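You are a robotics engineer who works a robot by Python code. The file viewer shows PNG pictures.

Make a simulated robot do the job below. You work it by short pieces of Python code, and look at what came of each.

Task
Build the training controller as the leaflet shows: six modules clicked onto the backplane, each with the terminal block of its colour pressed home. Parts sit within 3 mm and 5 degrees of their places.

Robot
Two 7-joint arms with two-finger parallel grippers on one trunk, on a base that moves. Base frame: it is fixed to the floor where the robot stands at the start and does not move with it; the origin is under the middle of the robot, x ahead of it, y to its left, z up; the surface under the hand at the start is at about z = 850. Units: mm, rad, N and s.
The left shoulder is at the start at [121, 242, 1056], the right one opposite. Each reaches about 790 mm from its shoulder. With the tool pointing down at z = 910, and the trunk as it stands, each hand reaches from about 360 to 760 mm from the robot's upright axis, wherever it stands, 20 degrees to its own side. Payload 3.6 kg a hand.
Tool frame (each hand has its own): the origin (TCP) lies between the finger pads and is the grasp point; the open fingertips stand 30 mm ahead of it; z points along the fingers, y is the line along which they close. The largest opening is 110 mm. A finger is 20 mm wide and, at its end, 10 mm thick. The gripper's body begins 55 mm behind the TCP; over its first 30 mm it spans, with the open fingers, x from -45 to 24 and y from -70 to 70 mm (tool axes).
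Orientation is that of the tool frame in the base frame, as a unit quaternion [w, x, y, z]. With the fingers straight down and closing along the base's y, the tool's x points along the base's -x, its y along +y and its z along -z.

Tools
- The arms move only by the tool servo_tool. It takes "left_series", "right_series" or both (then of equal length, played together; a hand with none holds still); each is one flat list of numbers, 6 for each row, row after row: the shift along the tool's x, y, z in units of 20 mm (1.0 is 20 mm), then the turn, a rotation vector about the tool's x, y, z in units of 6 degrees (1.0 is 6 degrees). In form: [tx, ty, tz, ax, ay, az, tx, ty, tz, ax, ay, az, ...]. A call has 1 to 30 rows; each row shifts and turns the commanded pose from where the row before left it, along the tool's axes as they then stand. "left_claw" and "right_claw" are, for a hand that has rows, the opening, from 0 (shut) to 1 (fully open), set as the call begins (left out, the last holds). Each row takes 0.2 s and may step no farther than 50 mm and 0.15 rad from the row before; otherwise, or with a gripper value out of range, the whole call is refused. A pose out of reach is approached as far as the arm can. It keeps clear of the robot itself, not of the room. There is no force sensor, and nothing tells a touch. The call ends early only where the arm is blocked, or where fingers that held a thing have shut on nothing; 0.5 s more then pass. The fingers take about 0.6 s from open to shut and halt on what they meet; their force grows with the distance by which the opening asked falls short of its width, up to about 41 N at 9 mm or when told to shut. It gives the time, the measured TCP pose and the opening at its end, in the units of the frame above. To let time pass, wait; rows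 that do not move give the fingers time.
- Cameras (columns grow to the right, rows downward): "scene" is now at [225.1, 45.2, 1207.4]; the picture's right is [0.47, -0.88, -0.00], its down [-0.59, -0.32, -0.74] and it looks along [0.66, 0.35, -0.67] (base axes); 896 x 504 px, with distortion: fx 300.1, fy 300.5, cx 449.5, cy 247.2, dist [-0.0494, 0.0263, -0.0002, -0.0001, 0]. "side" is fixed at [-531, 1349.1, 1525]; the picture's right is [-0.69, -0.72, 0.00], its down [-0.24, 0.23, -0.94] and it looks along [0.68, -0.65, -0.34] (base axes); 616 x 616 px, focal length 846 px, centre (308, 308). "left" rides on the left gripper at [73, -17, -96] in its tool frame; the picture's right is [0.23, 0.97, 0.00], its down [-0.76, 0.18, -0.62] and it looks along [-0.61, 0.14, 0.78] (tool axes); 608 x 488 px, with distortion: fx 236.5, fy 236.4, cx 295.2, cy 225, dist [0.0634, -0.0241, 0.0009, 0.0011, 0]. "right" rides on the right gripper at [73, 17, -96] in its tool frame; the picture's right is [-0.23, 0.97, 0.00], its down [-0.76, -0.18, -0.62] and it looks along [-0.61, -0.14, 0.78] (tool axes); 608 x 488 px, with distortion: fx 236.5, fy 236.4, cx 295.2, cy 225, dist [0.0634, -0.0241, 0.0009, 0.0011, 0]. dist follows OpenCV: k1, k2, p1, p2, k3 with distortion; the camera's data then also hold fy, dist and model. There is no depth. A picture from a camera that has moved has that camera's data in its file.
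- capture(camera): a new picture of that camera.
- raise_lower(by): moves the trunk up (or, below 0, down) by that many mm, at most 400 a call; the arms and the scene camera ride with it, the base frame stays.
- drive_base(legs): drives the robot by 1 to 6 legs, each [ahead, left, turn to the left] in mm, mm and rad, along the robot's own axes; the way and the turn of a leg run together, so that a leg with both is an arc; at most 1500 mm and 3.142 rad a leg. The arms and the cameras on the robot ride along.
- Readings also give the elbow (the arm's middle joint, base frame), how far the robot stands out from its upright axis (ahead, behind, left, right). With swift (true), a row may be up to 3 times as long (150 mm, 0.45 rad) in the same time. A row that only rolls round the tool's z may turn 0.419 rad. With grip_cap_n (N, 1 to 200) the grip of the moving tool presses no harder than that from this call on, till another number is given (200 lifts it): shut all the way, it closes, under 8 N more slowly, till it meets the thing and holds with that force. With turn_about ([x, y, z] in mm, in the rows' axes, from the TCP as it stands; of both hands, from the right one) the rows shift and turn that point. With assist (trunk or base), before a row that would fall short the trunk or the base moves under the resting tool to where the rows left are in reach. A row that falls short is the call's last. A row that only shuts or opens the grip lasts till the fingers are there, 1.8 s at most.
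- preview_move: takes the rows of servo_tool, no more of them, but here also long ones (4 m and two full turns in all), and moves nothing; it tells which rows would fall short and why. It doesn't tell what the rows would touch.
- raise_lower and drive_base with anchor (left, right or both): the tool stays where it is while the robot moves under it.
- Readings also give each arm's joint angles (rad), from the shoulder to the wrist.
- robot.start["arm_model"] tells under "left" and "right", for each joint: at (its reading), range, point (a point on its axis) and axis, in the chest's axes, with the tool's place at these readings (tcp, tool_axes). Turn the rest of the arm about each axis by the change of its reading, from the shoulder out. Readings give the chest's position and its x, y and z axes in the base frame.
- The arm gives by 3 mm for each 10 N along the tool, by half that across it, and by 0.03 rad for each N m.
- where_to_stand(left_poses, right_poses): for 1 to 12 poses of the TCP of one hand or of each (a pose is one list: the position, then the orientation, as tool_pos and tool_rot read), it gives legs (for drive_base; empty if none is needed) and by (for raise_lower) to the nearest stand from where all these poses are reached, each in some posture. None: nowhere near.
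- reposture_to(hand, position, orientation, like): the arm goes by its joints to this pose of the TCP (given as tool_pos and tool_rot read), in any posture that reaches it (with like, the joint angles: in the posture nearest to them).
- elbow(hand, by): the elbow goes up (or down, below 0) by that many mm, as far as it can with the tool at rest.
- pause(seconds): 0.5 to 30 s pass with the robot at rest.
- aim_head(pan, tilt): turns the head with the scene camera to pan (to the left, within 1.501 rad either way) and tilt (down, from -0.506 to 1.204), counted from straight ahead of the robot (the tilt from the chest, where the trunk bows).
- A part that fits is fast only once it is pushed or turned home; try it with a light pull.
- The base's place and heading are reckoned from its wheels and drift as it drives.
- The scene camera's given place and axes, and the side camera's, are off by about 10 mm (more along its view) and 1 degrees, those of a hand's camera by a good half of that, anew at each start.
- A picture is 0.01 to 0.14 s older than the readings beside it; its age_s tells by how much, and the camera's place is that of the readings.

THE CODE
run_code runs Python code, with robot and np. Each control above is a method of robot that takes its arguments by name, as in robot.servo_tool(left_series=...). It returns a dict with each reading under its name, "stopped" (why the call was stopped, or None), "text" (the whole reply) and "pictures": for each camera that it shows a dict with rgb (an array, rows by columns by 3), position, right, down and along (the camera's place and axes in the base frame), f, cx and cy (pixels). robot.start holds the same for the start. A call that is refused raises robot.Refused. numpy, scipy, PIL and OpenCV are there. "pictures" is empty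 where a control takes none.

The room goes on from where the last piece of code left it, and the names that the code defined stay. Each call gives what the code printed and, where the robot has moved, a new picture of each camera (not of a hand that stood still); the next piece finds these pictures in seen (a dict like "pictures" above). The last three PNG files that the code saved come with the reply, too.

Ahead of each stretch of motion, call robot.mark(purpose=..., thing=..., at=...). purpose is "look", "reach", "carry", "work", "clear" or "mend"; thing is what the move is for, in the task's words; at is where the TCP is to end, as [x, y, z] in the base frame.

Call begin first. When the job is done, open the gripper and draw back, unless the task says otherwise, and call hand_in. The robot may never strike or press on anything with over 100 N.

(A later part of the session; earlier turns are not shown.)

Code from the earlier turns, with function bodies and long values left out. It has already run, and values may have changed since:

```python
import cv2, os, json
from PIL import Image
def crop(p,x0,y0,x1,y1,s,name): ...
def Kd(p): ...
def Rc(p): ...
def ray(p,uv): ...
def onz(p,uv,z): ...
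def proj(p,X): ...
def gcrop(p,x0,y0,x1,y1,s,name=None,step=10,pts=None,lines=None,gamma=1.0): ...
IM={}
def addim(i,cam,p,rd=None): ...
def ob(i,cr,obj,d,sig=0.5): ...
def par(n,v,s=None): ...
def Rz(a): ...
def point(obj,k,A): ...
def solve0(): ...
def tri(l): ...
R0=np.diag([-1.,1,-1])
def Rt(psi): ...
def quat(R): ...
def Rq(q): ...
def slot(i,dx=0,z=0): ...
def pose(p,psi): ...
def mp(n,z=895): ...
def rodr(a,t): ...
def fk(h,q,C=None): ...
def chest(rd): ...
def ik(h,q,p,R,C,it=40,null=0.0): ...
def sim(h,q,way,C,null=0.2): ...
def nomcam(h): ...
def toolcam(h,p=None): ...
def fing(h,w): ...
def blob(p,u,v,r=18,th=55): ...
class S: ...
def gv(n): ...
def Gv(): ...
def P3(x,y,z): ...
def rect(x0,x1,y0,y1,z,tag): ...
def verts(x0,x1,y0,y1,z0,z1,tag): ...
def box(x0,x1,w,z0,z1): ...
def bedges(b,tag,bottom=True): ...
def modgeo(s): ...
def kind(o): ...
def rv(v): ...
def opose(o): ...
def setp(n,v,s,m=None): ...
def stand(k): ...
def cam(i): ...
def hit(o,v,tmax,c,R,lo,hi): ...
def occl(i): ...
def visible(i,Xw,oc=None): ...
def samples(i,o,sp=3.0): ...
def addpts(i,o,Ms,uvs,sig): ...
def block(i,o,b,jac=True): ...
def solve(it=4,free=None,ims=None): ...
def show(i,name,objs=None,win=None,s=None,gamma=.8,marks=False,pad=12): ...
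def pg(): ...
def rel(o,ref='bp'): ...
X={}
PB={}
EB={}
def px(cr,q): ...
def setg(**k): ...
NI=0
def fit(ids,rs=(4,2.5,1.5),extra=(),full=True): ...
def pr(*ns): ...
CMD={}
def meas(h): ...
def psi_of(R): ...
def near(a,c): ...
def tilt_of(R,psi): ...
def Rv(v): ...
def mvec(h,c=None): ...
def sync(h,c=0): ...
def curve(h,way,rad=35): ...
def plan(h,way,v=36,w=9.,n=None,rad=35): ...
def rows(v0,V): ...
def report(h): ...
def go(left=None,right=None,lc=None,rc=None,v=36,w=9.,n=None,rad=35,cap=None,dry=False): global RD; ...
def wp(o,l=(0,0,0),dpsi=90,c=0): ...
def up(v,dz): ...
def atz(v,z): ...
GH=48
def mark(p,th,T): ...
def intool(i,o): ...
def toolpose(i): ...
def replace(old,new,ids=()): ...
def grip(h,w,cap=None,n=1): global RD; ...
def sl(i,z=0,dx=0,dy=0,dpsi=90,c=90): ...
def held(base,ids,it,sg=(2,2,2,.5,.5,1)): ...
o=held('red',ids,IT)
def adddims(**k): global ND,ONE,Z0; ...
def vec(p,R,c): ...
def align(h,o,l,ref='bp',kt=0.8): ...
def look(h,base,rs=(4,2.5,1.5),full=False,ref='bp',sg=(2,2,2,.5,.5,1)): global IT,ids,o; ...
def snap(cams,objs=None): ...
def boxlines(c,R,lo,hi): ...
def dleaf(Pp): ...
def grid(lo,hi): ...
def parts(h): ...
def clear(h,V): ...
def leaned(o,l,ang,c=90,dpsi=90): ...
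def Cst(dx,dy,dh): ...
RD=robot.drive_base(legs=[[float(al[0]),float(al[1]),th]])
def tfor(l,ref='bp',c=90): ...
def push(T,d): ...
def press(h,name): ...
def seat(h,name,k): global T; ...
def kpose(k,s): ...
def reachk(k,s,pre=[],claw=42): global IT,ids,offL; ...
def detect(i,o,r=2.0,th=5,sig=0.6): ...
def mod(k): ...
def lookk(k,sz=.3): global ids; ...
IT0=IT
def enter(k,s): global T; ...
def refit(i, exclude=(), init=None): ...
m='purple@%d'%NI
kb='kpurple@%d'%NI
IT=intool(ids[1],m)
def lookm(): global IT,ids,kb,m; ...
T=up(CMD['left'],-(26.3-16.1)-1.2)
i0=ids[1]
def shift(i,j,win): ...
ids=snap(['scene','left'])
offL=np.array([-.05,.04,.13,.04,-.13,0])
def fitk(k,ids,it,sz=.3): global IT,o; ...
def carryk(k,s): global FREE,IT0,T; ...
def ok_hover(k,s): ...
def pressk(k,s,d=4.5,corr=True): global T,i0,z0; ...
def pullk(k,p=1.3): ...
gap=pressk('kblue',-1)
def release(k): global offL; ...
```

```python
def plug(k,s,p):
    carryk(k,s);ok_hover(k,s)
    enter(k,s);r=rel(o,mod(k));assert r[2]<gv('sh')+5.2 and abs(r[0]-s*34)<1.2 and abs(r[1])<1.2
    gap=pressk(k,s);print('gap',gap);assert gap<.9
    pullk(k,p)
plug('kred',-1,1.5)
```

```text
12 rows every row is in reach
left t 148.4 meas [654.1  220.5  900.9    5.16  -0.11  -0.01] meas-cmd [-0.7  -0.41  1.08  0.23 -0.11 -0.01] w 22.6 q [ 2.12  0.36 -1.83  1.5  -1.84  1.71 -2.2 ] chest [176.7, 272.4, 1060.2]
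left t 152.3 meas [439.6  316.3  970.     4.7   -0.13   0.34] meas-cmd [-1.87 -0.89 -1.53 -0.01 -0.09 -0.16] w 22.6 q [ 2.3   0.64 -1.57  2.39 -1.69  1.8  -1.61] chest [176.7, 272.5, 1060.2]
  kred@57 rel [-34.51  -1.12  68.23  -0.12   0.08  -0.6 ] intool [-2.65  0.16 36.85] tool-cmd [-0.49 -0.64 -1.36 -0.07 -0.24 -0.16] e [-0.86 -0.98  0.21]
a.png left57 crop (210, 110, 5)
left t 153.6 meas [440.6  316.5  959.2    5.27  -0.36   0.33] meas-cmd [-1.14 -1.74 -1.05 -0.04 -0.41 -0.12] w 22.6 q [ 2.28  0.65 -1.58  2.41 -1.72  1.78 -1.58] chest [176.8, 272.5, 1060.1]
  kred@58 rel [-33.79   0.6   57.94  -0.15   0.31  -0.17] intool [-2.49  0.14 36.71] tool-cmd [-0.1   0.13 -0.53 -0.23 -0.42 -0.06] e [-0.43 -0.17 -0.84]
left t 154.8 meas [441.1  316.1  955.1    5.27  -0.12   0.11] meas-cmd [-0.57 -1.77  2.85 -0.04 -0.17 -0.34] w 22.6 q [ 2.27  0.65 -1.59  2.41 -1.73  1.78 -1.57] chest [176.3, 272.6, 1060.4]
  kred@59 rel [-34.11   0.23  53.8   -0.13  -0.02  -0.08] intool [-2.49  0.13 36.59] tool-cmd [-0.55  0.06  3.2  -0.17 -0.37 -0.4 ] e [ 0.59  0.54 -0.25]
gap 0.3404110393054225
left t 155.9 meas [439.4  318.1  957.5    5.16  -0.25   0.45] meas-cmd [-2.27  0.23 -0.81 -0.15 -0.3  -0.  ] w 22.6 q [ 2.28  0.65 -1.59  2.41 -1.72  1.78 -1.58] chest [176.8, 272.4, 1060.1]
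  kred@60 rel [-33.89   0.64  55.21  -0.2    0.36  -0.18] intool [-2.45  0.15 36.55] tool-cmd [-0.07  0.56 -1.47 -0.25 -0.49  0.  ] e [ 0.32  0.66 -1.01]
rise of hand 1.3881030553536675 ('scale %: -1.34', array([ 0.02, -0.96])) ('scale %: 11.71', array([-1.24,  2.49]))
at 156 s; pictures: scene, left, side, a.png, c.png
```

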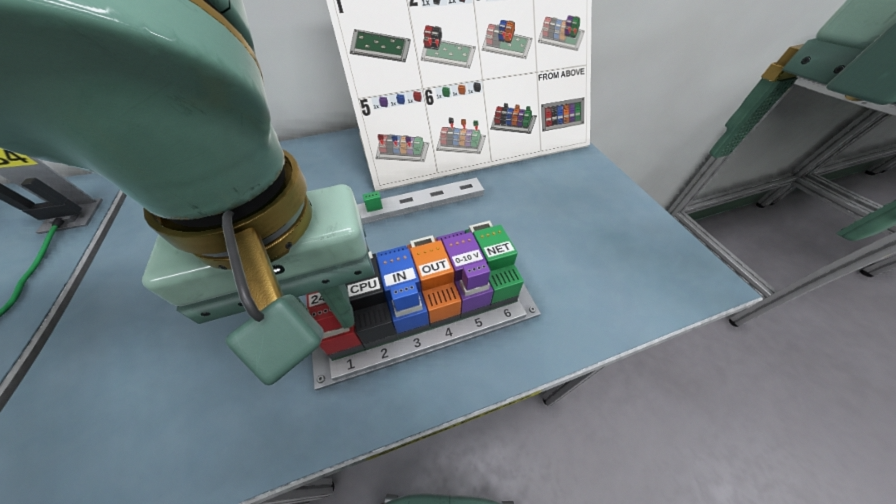

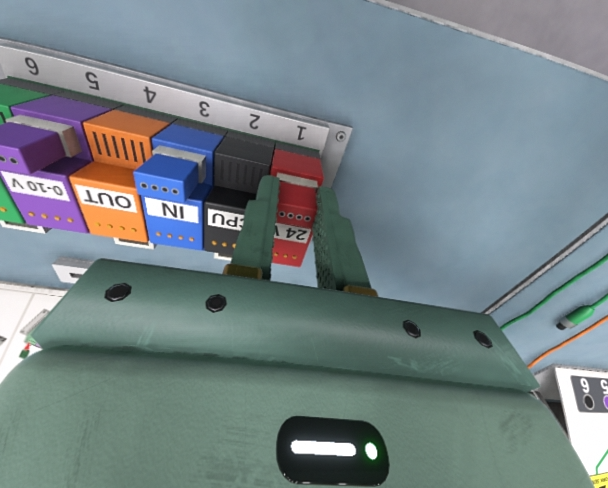

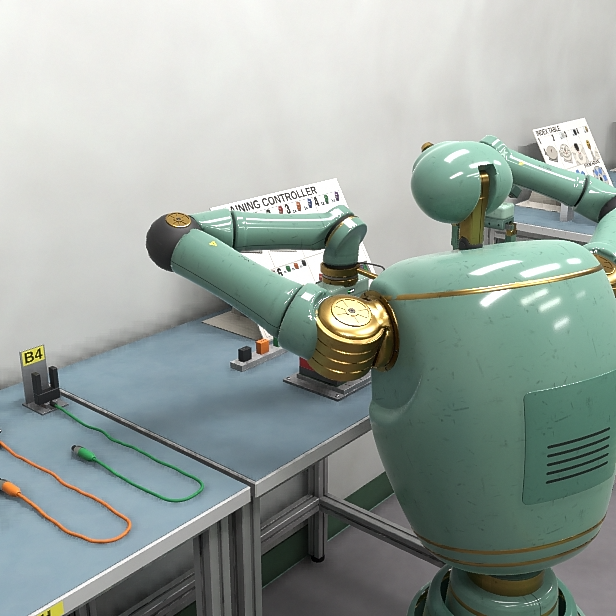

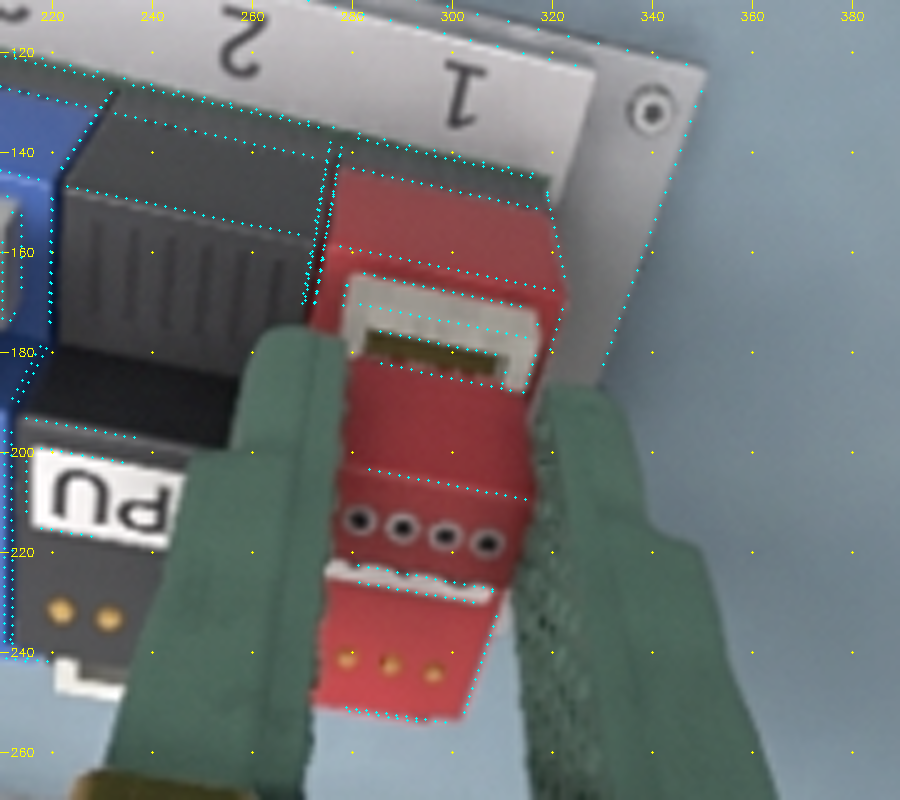

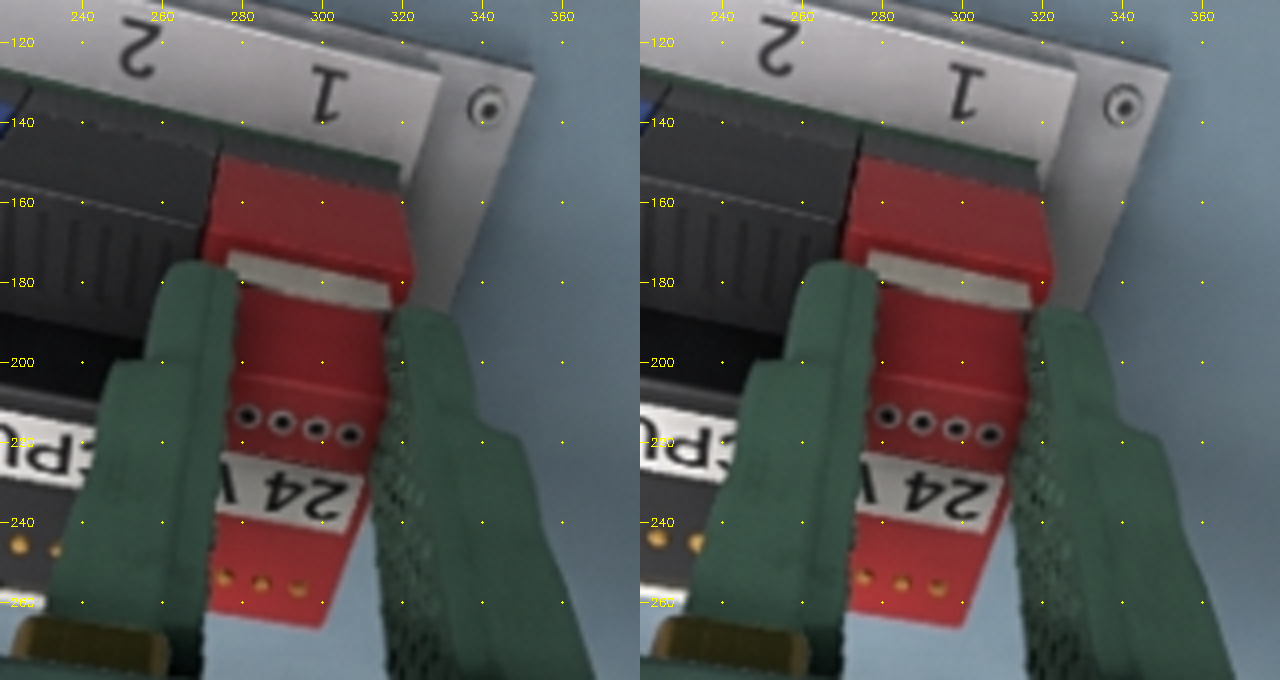

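```python
def ortho(i,m,z,x0,x1,y0,y1,s=5):
    t,R=opose(m);gx,gy=np.meshgrid(np.arange(x0,x1,1/s),np.arange(y0,y1,1/s),indexing='ij')
    uv=proj(cam(i),np.c_[gx.ravel(),gy.ravel(),np.full(gx.size,z)]@R.T+t).reshape(gx.shape+(2,)).astype(np.float32)
    return cv2.remap(IM[i]['rgb'].astype(np.float32),uv[...,0],uv[...,1],cv2.INTER_CUBIC)[...,1]
def dshift(i,j,m,z,w):
    a,b=ortho(i,m,z,*w),ortho(j,m,z,*w)
    _,W=cv2.findTransformECC(a,b,np.eye(2,3,dtype=np.float32),cv2.MOTION_TRANSLATION,(3,200,1e-7),None,5);return W[:,2]/5
for m_,nb,seq in(('red@9','blue@19',(58,59,60)),('blue@19','purple@s',(52,53,54,55)),('purple@s','blue@19',(40,41,42))):
    for n in seq[1:]:
        i,j='left%d'%seq[0],'left%d'%n
        print(m_,n,'LEDs',dshift(i,j,m_,66,(8,16,-8,12)),'label',dshift(i,j,m_,66,(-13,-2,-7,12)),'| other LEDs',dshift(i,j,nb,66,(8,16,-13,13)),'label',dshift(i,j,nb,66,(-13,-2,-13,13)))
for m_,seq in(('red@9',(56,57,58,59,60)),):
    for n in seq[1:]:
        i,j='scene%d'%seq[0],'scene%d'%n
        print(n,dshift(i,j,m_,13.4,(-50,-40,-15,5)),dshift(i,j,'blue@19',13.4,(-50,-40,-15,5)))
```

```text
red@9 59 LEDs [-0.1   0.05] label [-0.04 -0.06] | other LEDs [-0.14  0.06] label [0.01 0.  ]
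red@9 60 LEDs [0.33 1.31] label [0.51 1.28] | other LEDs [-0.12  0.04] label [-0.01 -0.04]
blue@19 53 LEDs [ 0.03 -0.23] label [ 0.04 -0.03] | other LEDs [-0.09  0.07] label [-0.01  0.  ]
blue@19 54 LEDs [-0.14 -0.3 ] label [0.04 0.01] | other LEDs [-0.08  0.12] label [-0.  0.]
blue@19 55 LEDs [-0.1  -0.27] label [0.04 0.03] | other LEDs [-0.08  0.1 ] label [-0.    0.01]
purple@s 41 LEDs [-0.18 -0.1 ] label [-0.06 -0.04] | other LEDs [0.49 0.17] label [-0.03  0.09]
purple@s 42 LEDs [1.03 1.77] label [1.18 1.22] | other LEDs [0.5  0.15] label [0.04 0.04]
57 [0.13 0.31] [0.42 0.02]
58 [2.85 1.97] [0.9  0.16]
59 [4.36 1.48] [0.99 0.19]
60 [-4.45  0.55] [0.72 0.15]
at 156 s; pictures: none, as the robot has not moved
```

```python
def reach_module(name,k,s):
    global ids,m,kb,IT,MN,MS
    MN,MS=name,s;old=mod('k'+name)
    for j in ids: EB.pop((j,old),None)
    G_=np.r_[sl(k,GH+.4,0,-.2),0,0]-np.array([0,1.2,0,0,0,0])
    mark('mend',name+' module',G_)
    grip('left',44)
    go(left=[up(CMD['left'],40)],v=20)
    go(left=[atz(G_,1003),G_],v=20,rad=10,lc=110)
    ids=snap(['scene','left'])
    m='%s@%d'%(name,NI);setp(m,X[old]+[0,0,1,0,0,0],(2,2,3,.5,1,1));replace(old,m,ids)
    kb='k%s@%d'%(name,NI);v=wp(m,(34*s,0,gv('sh')),0);setp(kb,np.r_[v[:2],v[2]-gv('zt'),0,0,v[3]],(2,2,3,1,1,1));replace(o,kb,ids)
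    refit(ids[1],[m,kb]);fit(ids,rs=(3,2,1.5,1.2),extra=[m,kb],full=False);IT=intool(ids[1],m)
    print(rel(m),rel(kb,m),IT[0],toolpose(ids[1])-CMD['left'])
    show(ids[1],'a.png',win=(180,0,490,300),s=3)
def lookm():
    global ids,m,kb,IT
    ids=snap(['scene','left']);m=held(MN,ids,IT);old=kb
    def pk():
        v=wp(m,(34*MS,0,gv('sh')),0);setp(kb,np.r_[v[:2],v[2]-gv('zt'),-.5,0,v[3]],(2,2,3,1,1,1))
    kb='k%s@%d'%(MN,NI);pk();replace(old,kb,ids)
    refit(ids[1],[m,kb]);m=held(MN,ids,IT,(2,2,2,.2,.3,.5));pk()
    fit(ids,rs=(2.5,1.5,1.2),extra=[m,kb],full=False);IT=intool(ids[1],m)
    print(rel(m),rel(kb,m),IT[0],toolpose(ids[1])-CMD['left'])
reach_module('red',1,-1)
```

```text
left t 156.5 meas [441.6  318.5  958.4    5.16  -0.14   0.57] meas-cmd [-0.07  0.63  0.09 -0.15 -0.19  0.12] w 43.6 q [ 2.28  0.65 -1.59  2.41 -1.72  1.78 -1.58] chest [176.8, 272.5, 1060.2]
left t 157.7 meas [441.3  318.   998.3    5.16  -0.14   0.45] meas-cmd [-0.37  0.13 -0.01 -0.15 -0.18  0.  ] w 43.6 q [ 2.35  0.65 -1.52  2.35 -1.63  1.86 -1.66] chest [176.7, 272.5, 1060.2]
left t 161.4 meas [476.3  318.2  912.9   94.94  -0.17   0.15] meas-cmd [-1.26 -1.12 -0.35 -0.12 -0.17  0.15] w 109.5 q [ 2.12  0.69 -1.65  2.36 -1.92  1.79 -0.11] chest [176.8, 272.5, 1060.2]
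[-0.27 91.09 17.04  0.71 -0.17 -0.27] [-33.97  -0.18  53.97  -2.    -0.17   0.31] [-3.05 -0.44 46.43] [-0.47 -0.49 -0.97 -0.13 -0.17  0.11]
a.png left61 crop (180, 0, 3)
at 161 s; pictures: scene, left, side, a.png
```

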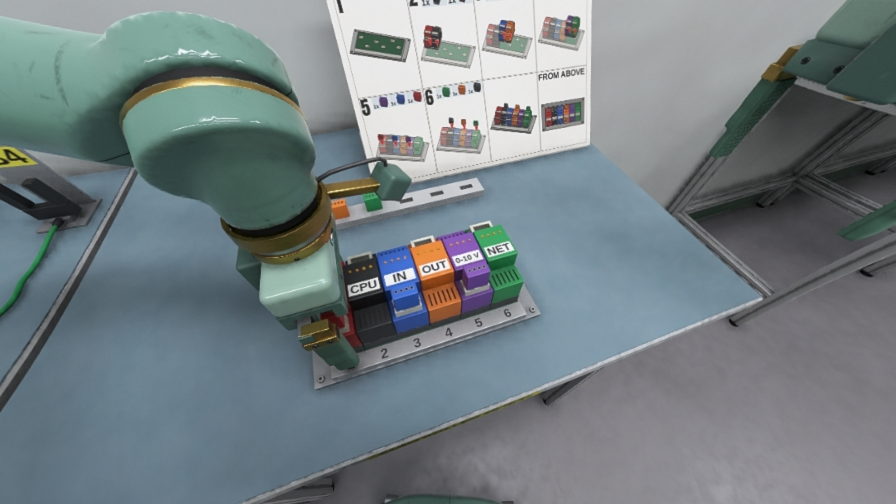

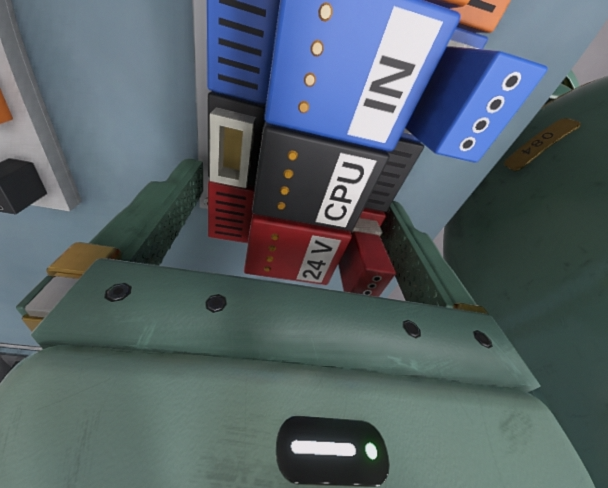

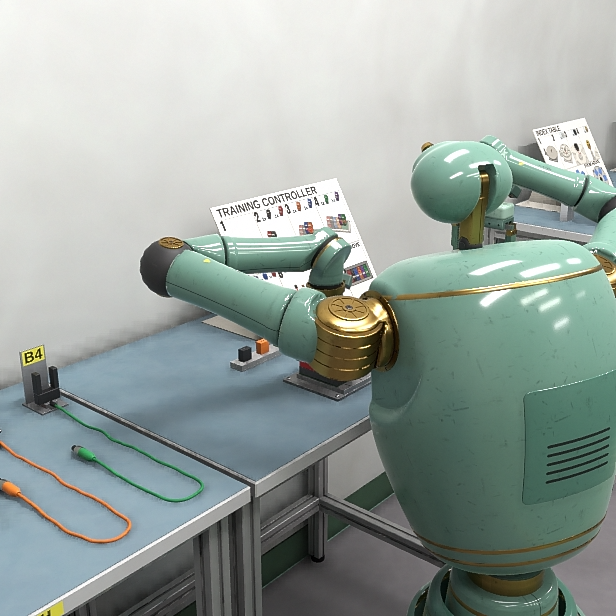

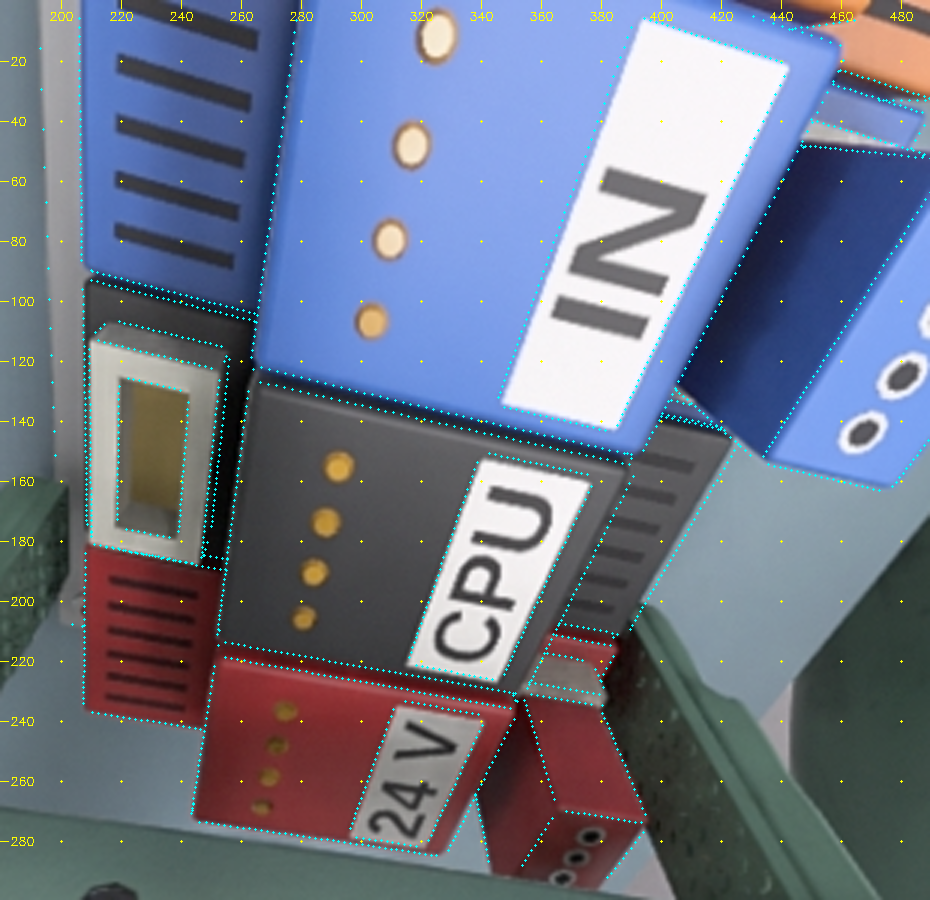

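```python
def reseat():
    global T,i0,IT
    z=rel(m)[2];c=IT[0]+IT[1]@[0,0,45];d=np.array([c[0],c[1]-.25,0]);IT=(IT[0]-d,IT[1])
    c0=CMD['left'].copy();c0[:3]+=Rv(c0)@d
    go(left=[c0],n=1);grip('left',0);assert 84<RD['left_grip_width']<92
    T=up(c0,16.1-z)
    go(left=[up(T,11.8)],v=4);lookm();assert rel(m)[2]>25
    mark('work',MN+' module',T)
    go(left=[up(T,3)],v=3);lookm();assert rel(m)[2]<22
    go(left=[up(T,-8)],v=3.5);lookm();i0=ids[1];assert rel(m)[2]<17
    go(left=[up(T,2.0)],v=3.5);lookm();print(shift(i0,ids[1],(215,90,400,200)))
    show(ids[1],'a.png',win=(180,0,490,300),s=3)
reseat()
```

```text
left t 161.9 meas [477.   321.9  913.    94.94  -0.16  -0.01] meas-cmd [-0.8   0.17 -0.25 -0.12 -0.16 -0.01] w 109.5 q [ 2.12  0.7  -1.65  2.37 -1.92  1.79 -0.11] chest [176.7, 272.7, 1060.2]
left t 163.0 meas [478.1  320.4  912.3   94.94  -0.17   0.15] meas-cmd [ 0.3  -1.33 -0.95 -0.12 -0.17  0.15] w 89.6 q [ 2.12  0.7  -1.65  2.36 -1.92  1.79 -0.11] chest [176.8, 272.5, 1060.2]
left t 164.5 meas [476.8  320.1  923.    94.94  -0.01   0.16] meas-cmd [-1.   -1.63 -1.11 -0.12 -0.01  0.16] w 89.6 q [ 2.15  0.7  -1.63  2.36 -1.9   1.81 -0.13] chest [176.9, 272.5, 1060.1]
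[-0.35 92.15 27.32  0.87 -0.02 -0.13] [-33.99  -0.24  54.24  -1.69  -0.16   0.12] [-0.58  0.13 46.61] [-0.53  0.62 -1.37 -0.15 -0.11  0.12]
left t 165.9 meas [477.4  320.3  914.1   94.94  -0.01   0.16] meas-cmd [-0.4  -1.43 -1.21 -0.12 -0.01  0.16] w 89.6 q [ 2.13  0.7  -1.65  2.36 -1.92  1.8  -0.12] chest [176.9, 272.5, 1060.1]
[-0.02 90.97 18.27  1.01 -0.07 -0.17] [-33.95  -0.24  54.15  -1.97  -0.22   0.32] [-0.6   0.11 46.53] [-0.11 -0.53 -1.71  0.04 -0.14  0.12]
left t 167.1 meas [477.8  321.   912.    94.94  -0.18   0.32] meas-cmd [-0.   -0.73  7.69 -0.12 -0.18  0.32] w 89.6 q [ 2.13  0.7  -1.67  2.36 -1.92  1.77 -0.11] chest [175.5, 271.8, 1062.5]
[-0.55 89.55 16.25  1.02  0.    0.03] [-33.96  -0.47  54.31  -1.78  -0.09   0.12] [-0.63  0.05 46.7 ] [-0.41 -2.23  7.44  0.19  0.11  0.3 ]
left t 168.3 meas [477.8  321.   912.    94.94  -0.18   0.32] meas-cmd [-0.   -0.73 -2.31 -0.12 -0.18  0.32] w 89.6 q [ 2.13  0.7  -1.67  2.37 -1.92  1.78 -0.11] chest [177.1, 271.6, 1061.6]
[-0.48 89.51 16.13  0.88 -0.04 -0.04] [-33.98  -0.43  54.28  -1.7   -0.08   0.14] [-0.58  0.04 46.7 ] [-0.38 -2.13 -2.67  0.18  0.02  0.28]
('scale %: 0.02', array([0.11, 0.02]))
a.png left65 crop (180, 0, 3)
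at 168 s; pictures: scene, left, side, a.png
```

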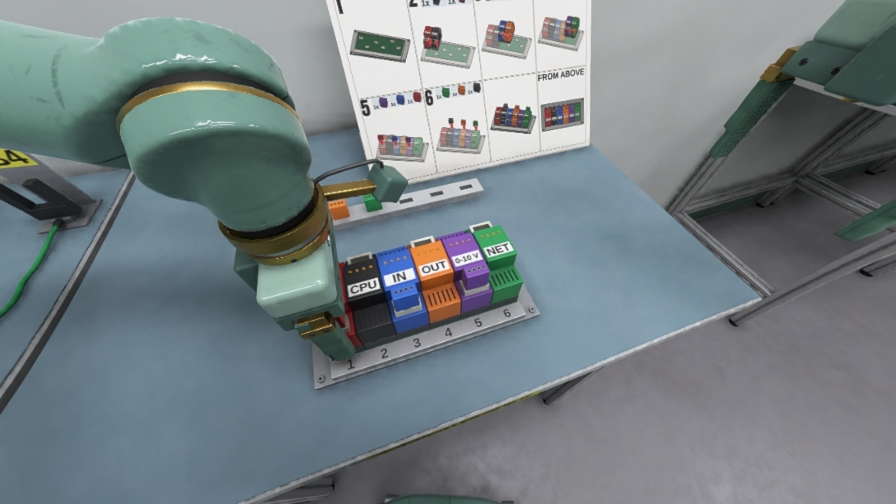

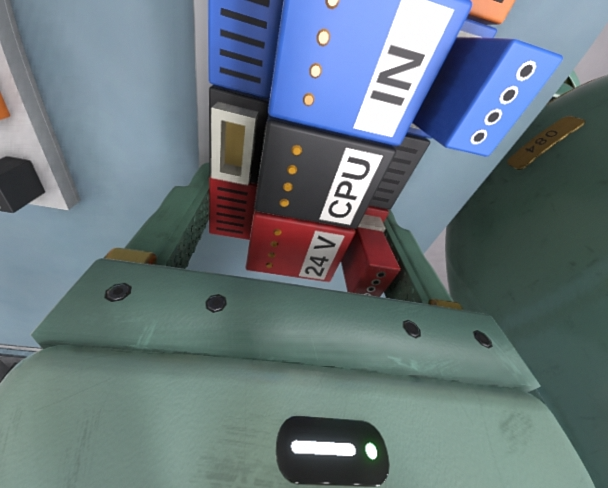

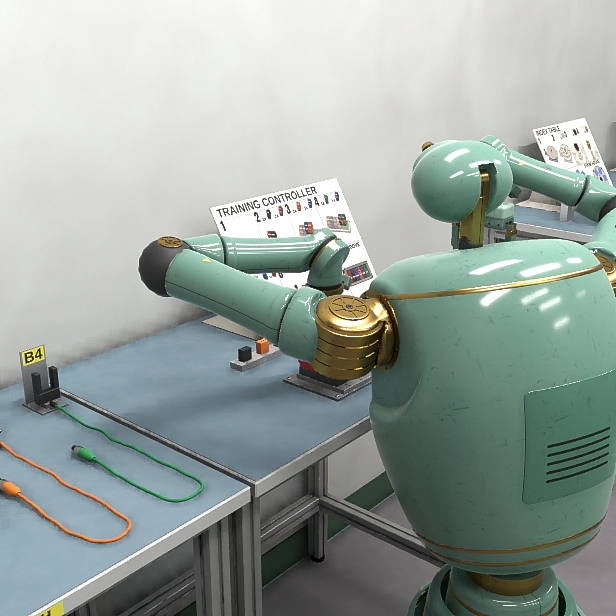

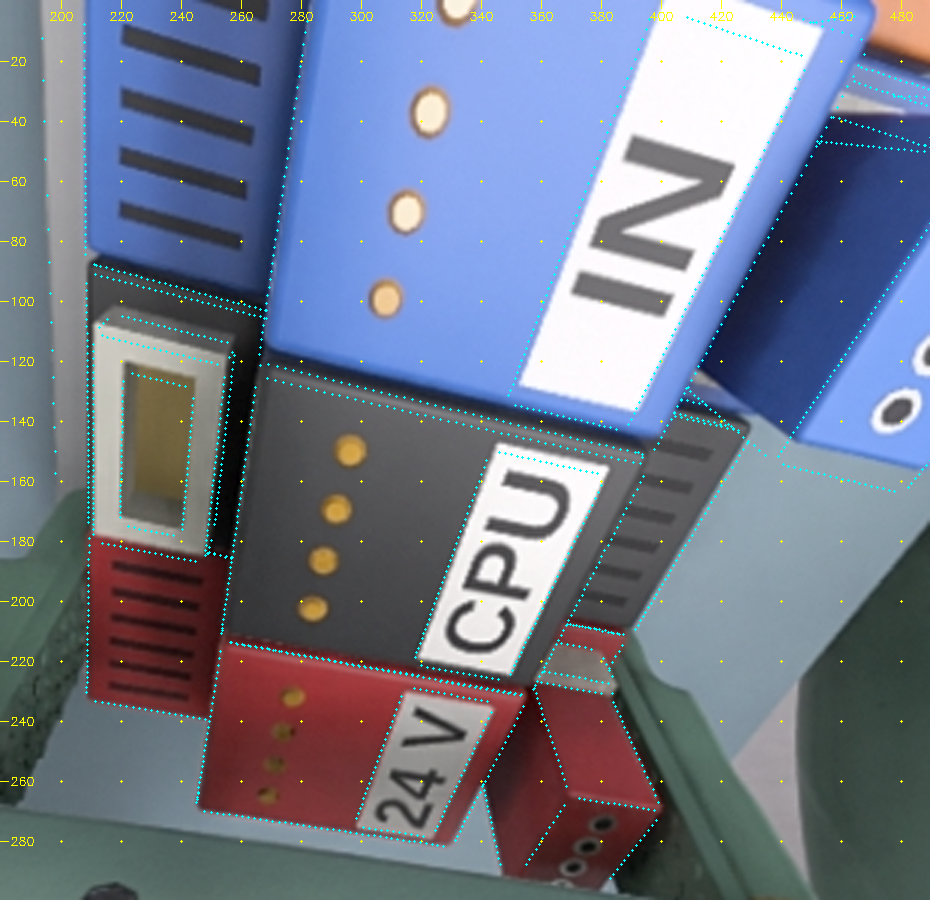

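```python
def drop(ns):
    for D in(EB,PB):
        for kk in list(D):
            if any(kk[0]==c+str(n) for n in ns for c in('left','scene')): D.pop(kk)
drop([41,42,60,62,63,64,65])
def leave_module(k,towards):
    global ids
    i1=ids[1]
    mark('clear',MN+' module',up(T,85))
    grip('left',110)
    j=snap(['left'])[0];print('spring-up',shift(i1,j,(240,90,380,200)))
    c0=CMD['left'].copy();d=opose(towards)[0][:2]-c0[:2];d*=26/np.linalg.norm(d)
    go(left=[np.r_[c0[:2],987,c0[3]],np.r_[c0[:2]+d,1008,c0[3]-12]],v=26,rad=15)
    ids=snap(['scene','left'])
    v=wp('bp',(-.2,(3.5-k)*36.05,16.1),0);m0=np.r_[v[:2],16.1,0,0,v[3]];n=MN+'@s%d'%NI;setp(n,m0,[.6,.6,.4,.4,.3,.3]);replace(m,n,ids)
    v=wp(n,(34*MS,0,gv('sh')),0);setp('k'+n,np.r_[v[:2],v[2]-gv('zt'),0,0,v[3]],(1,1,1,1,1,1));replace(kb,'k'+n,ids)
    refit(ids[1]);fit(ids,rs=(2,1.5),extra=[n,'k'+n],full=False);print(rel(n),rel('k'+n,n))
leave_module(1,'kgreen')
offL=np.array([-.2,.5,-.6,0,0,0])
reachk('kgreen',1)
```

```text
left t 169.2 meas [477.7  320.9  914.2   94.94  -0.48  -0.18] meas-cmd [-0.1  -0.83 -0.11 -0.12 -0.48 -0.18] w 109.5 q [ 2.14  0.7  -1.67  2.37 -1.92  1.78 -0.11] chest [176.9, 271.9, 1060.7]
spring-up ('scale %: -0.90', array([ 0.55, -6.08]))
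left t 170.9 meas [ 500.9   313.7  1006.5    83.19   -0.31    0.18] meas-cmd [-1.87 -0.77 -1.5   0.13 -0.31  0.18] w 109.5 q [ 2.33  0.69 -1.58  2.17 -1.74  1.95 -0.55] chest [176.9, 271.8, 1060.7]
[-0.34 90.61 16.19  0.28  0.36  0.04] [-34.08  -0.04  53.72  -0.03  -0.88  -0.05]
{'cam': np.float64(170.1), 'body': np.float64(66.4), 'back': np.float64(50.5), 'fing': np.float64(41.5), 'wrist': np.float64(77.0)}
left t 174.0 meas [654.6  269.9  900.5    5.27  -0.12   0.11] meas-cmd [-0.46 -0.82  0.11  0.2  -0.12  0.11] w 42.0 q [ 2.14  0.51 -1.86  1.63 -1.84  1.7  -2.22] chest [177.0, 271.7, 1060.7]
[ 2.14  0.84 38.08] [-0.42 -0.29 -0.02  0.18 -0.13  0.08] [-0.49 -0.06 -0.48 -0.06 -0.04  0.07]
a.png left68 crop (130, 110, 4)
at 174 s; pictures: scene, left, side, a.png
```

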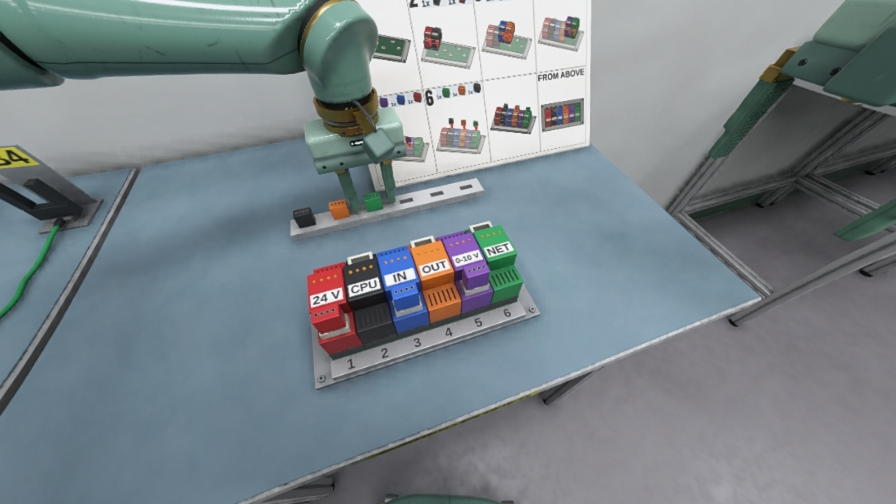

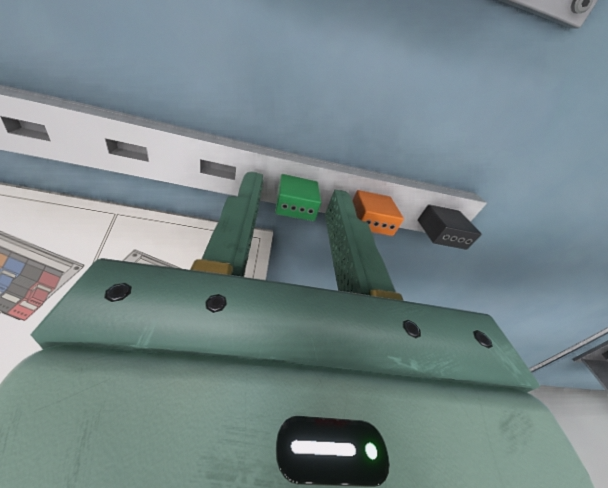

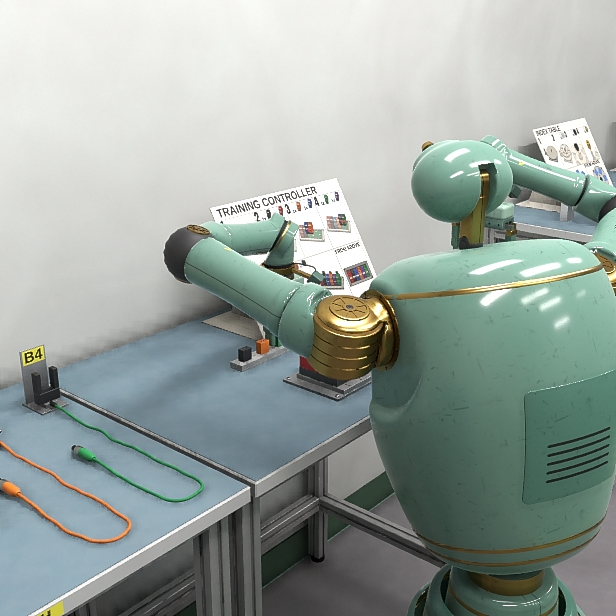

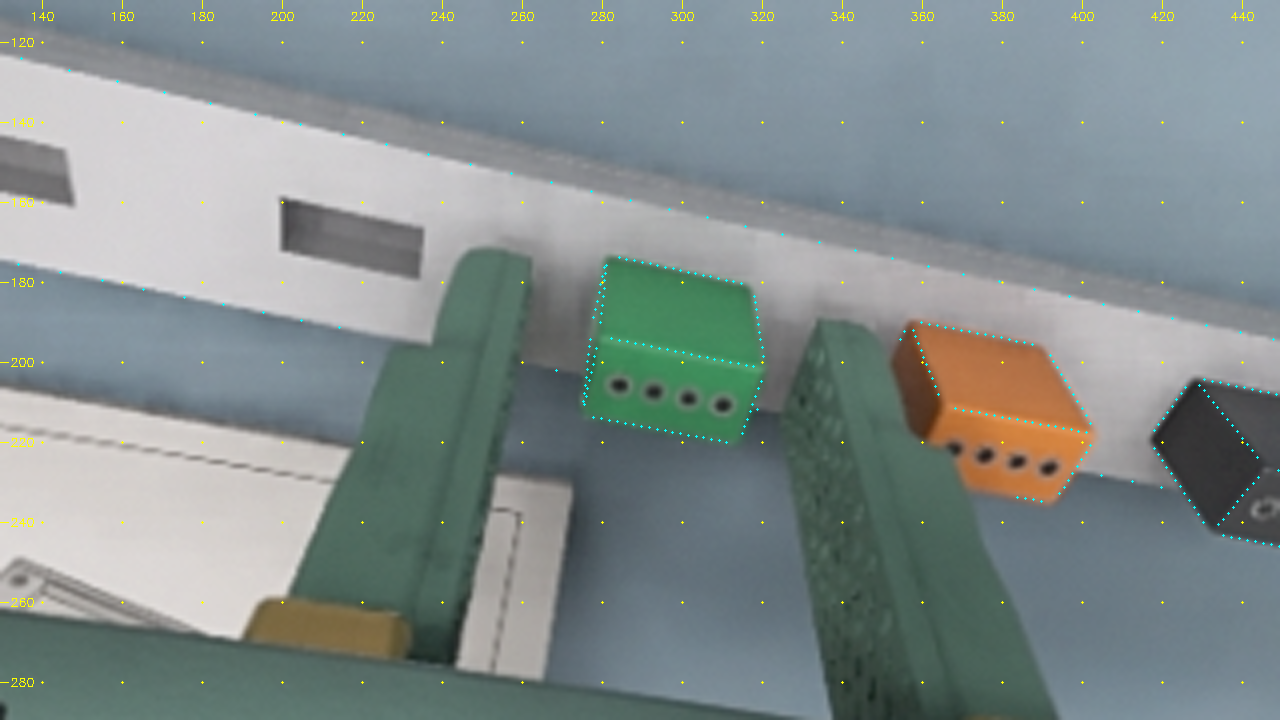

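```python
def carryk(k,s):
    global T,IT0,FREE
    IT[0][1]=.25;m=mod(k);IT0=(IT[0].copy(),R0.copy())
    T=tfor((s*gv('sx')+s*.5,0,gv('sh')+16),m,0)-np.array([-.2,0,-.3,.1,0,0]);c0=CMD['left'].copy()
    W=[up(c0,42),c0+[-20,0,105,0,0,0],up(T,30),T]
    grip('left',0);assert 19<RD['left_grip_width']<26
    mark('carry',k[1:]+' terminal block',up(T,-16))
    go(left=W,v=22,rad=15)
    lookk(k);IT0=IT;FREE=toolpose(ids[1])-CMD['left'];show(ids[1],'a.png',win=(200,40,440,240),s=4)
carryk('kgreen',1);ok_hover('kgreen',1)
enter('kgreen',1);show(ids[1],'b.png',win=(200,40,440,240),s=4)
```

```text
left t 174.6 meas [654.2  269.9  900.5    5.27  -0.13   0.22] meas-cmd [-0.86 -0.82  0.11  0.2  -0.13  0.22] w 22.4 q [ 2.14  0.51 -1.86  1.63 -1.84  1.7  -2.21] chest [176.9, 271.8, 1060.7]
left t 178.0 meas [529.2  144.2  971.3    4.81  -0.13   0.34] meas-cmd [-1.27 -0.01 -1.21  0.2  -0.07 -0.05] w 22.4 q [ 2.25  0.15 -1.69  1.62 -1.74  1.8  -1.9 ] chest [177.0, 271.7, 1060.7]
  kgreen@69 rel [33.37  0.97 70.04 -0.42  0.29 -0.04] intool [ 2.02  0.25 37.96] tool-cmd [-1.62  1.07  0.17  0.03 -0.31 -0.19] e [-0.8  -0.99  0.56]
a.png left69 crop (200, 40, 4)
left t 179.6 meas [529.7  142.1  960.4    4.7    0.33   0.24] meas-cmd [-1.24 -1.02  0.97  0.05  0.09  0.04] w 22.4 q [ 2.23  0.14 -1.71  1.62 -1.75  1.78 -1.89] chest [176.9, 271.6, 1060.6]
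  kgreen@70 rel [34.23 -0.28 57.24  0.13  0.13 -0.02] intool [ 1.96  0.23 37.95] tool-cmd [-1.23  0.64  0.42 -0.01 -0.06  0.04] e [ 0.55  0.05 -0.22]
b.png left70 crop (200, 40, 4)
at 180 s; pictures: scene, left, side, a.png, b.png
```

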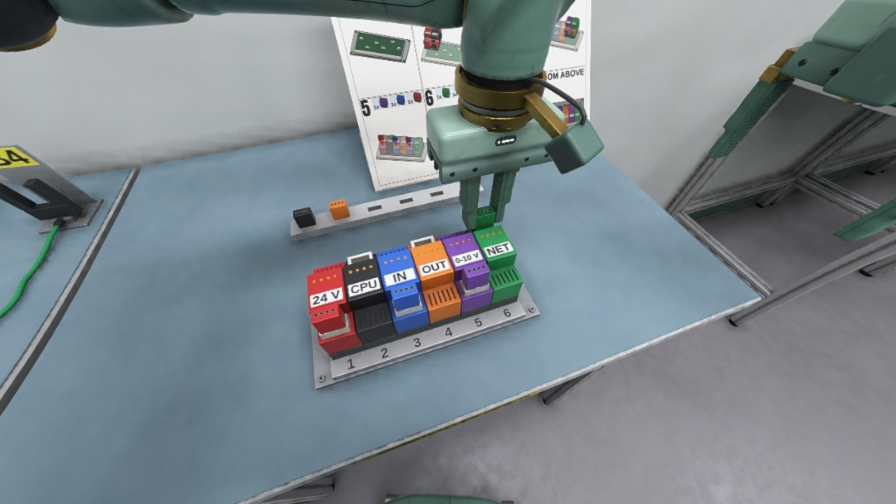

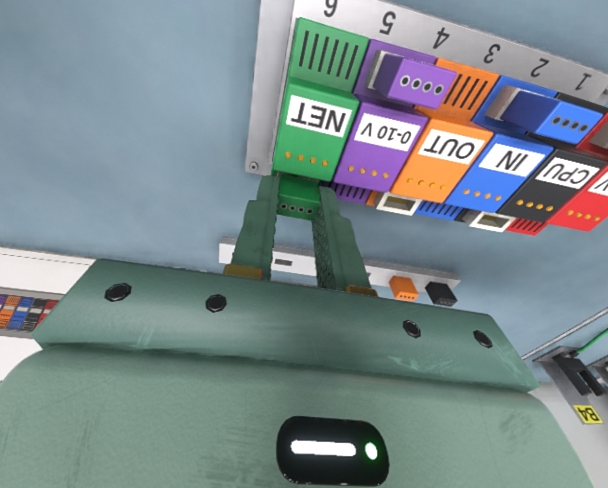

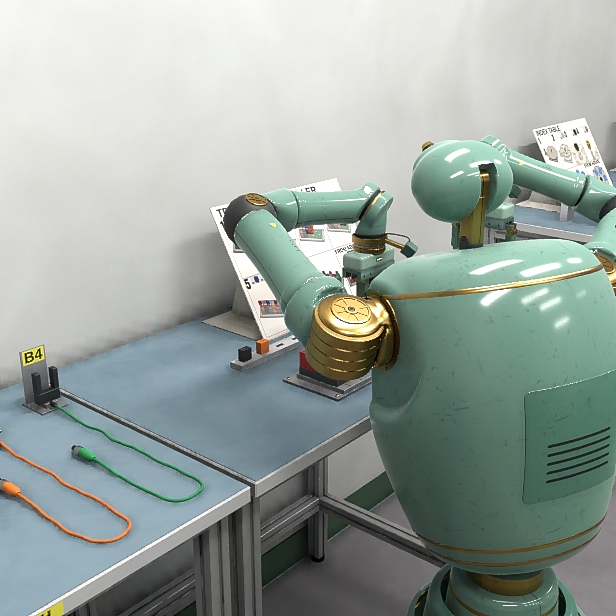

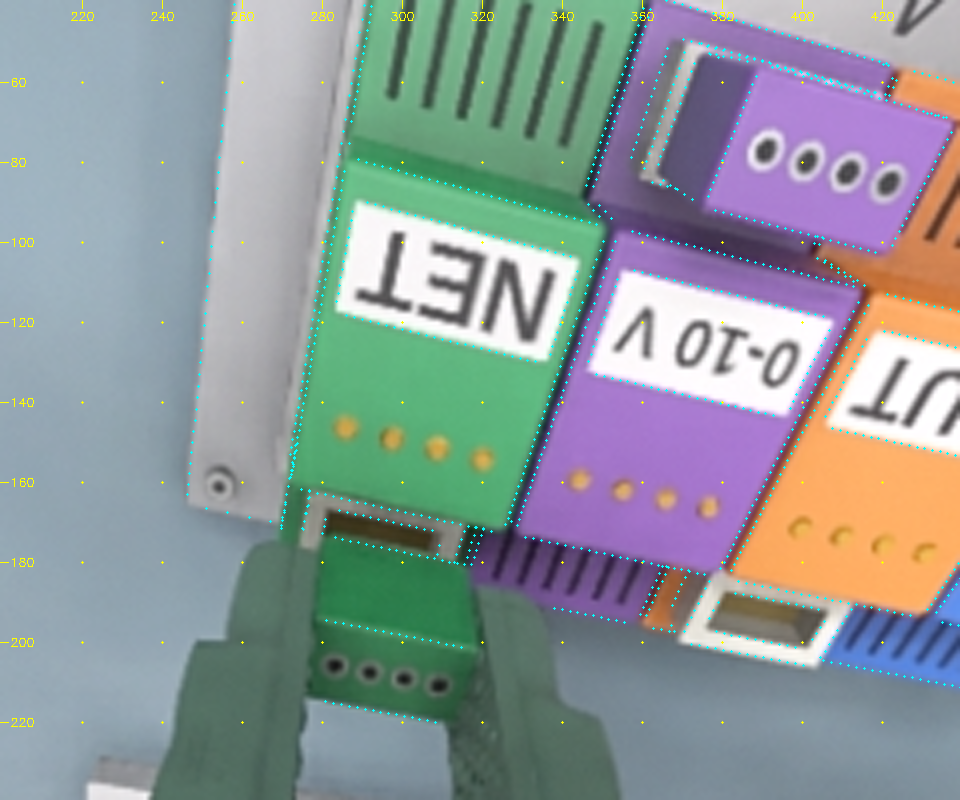

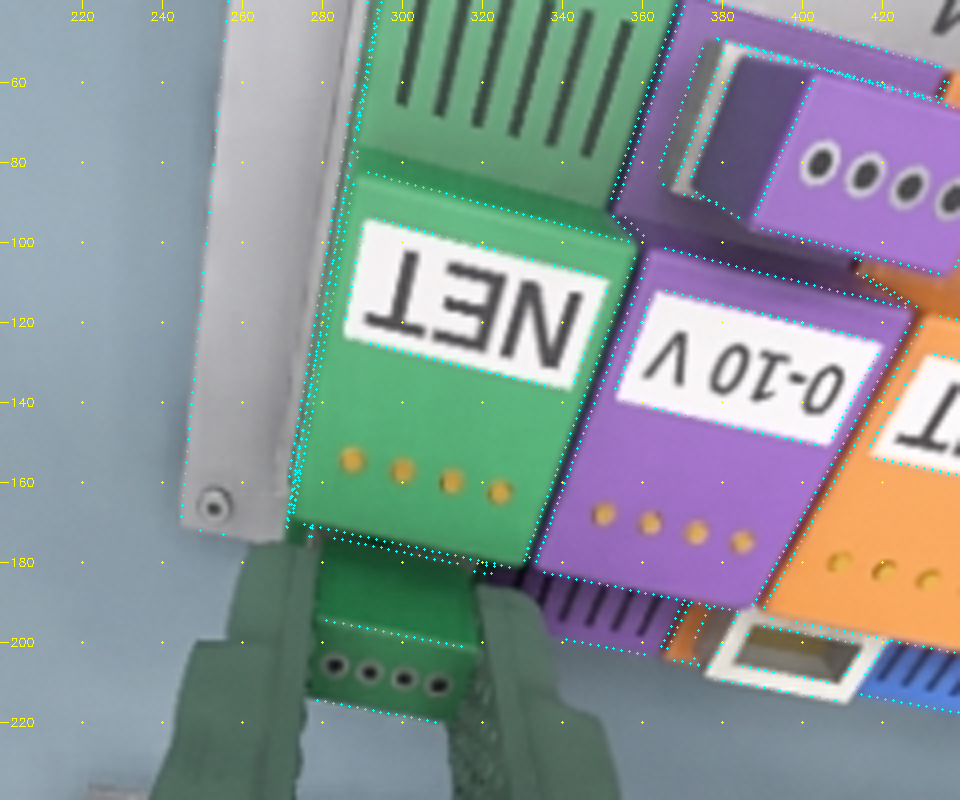

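```python
def pullk(k,p=1.0):
    global i1
    go(left=[atz(T,z0-FREE[2]+p)],v=1.5)
    lookk(k);i1=ids[1];print('rise of hand',toolpose(ids[1])[2]-z0,'own',shift(i0,ids[1],(285,95,345,170)),'neighbour',shift(i0,ids[1],(365,110,470,190)))
    Image.fromarray(np.hstack([gcrop(IM[i],240,70,410,230,4,step=20) for i in(i0,ids[1])])).save('c.png')
gap=pressk('kgreen',1,3.8);print(gap)
if gap<.9: pullk('kgreen',1.0)
```

```text
left t 180.7 meas [529.4  143.4  957.7    4.81   0.1    0.23] meas-cmd [-1.37  0.13  5.57  0.17 -0.14  0.03] w 22.4 q [ 2.23  0.14 -1.71  1.63 -1.76  1.78 -1.88] chest [175.3, 273.0, 1062.0]
  kgreen@71 rel [33.81 -0.01 54.2  -0.1   0.2   0.12] intool [ 2.05  0.22 37.94] tool-cmd [-1.47  0.89  4.68  0.08 -0.27 -0.03] e [-2.13  0.21  0.35]
0.7405821033225024
left t 182.1 meas [529.4  143.4  957.7    4.7    0.1    0.35] meas-cmd [-1.37  0.13  0.05  0.05 -0.15  0.14] w 22.4 q [ 2.23  0.14 -1.71  1.63 -1.75  1.77 -1.88] chest [175.9, 272.6, 1062.6]
  kgreen@72 rel [33.81 -0.01 54.23 -0.08  0.26  0.08] intool [ 2.04  0.23 37.94] tool-cmd [-1.44  0.88 -0.81  0.06 -0.27  0.04] e [-2.09  0.23  0.37]
rise of hand 0.02694456130461731 own ('scale %: 0.04', array([-0.04, -0.09])) neighbour ('scale %: -0.06', array([-0.09, -0.1 ]))
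at 182 s; pictures: scene, left, side, c.png
```

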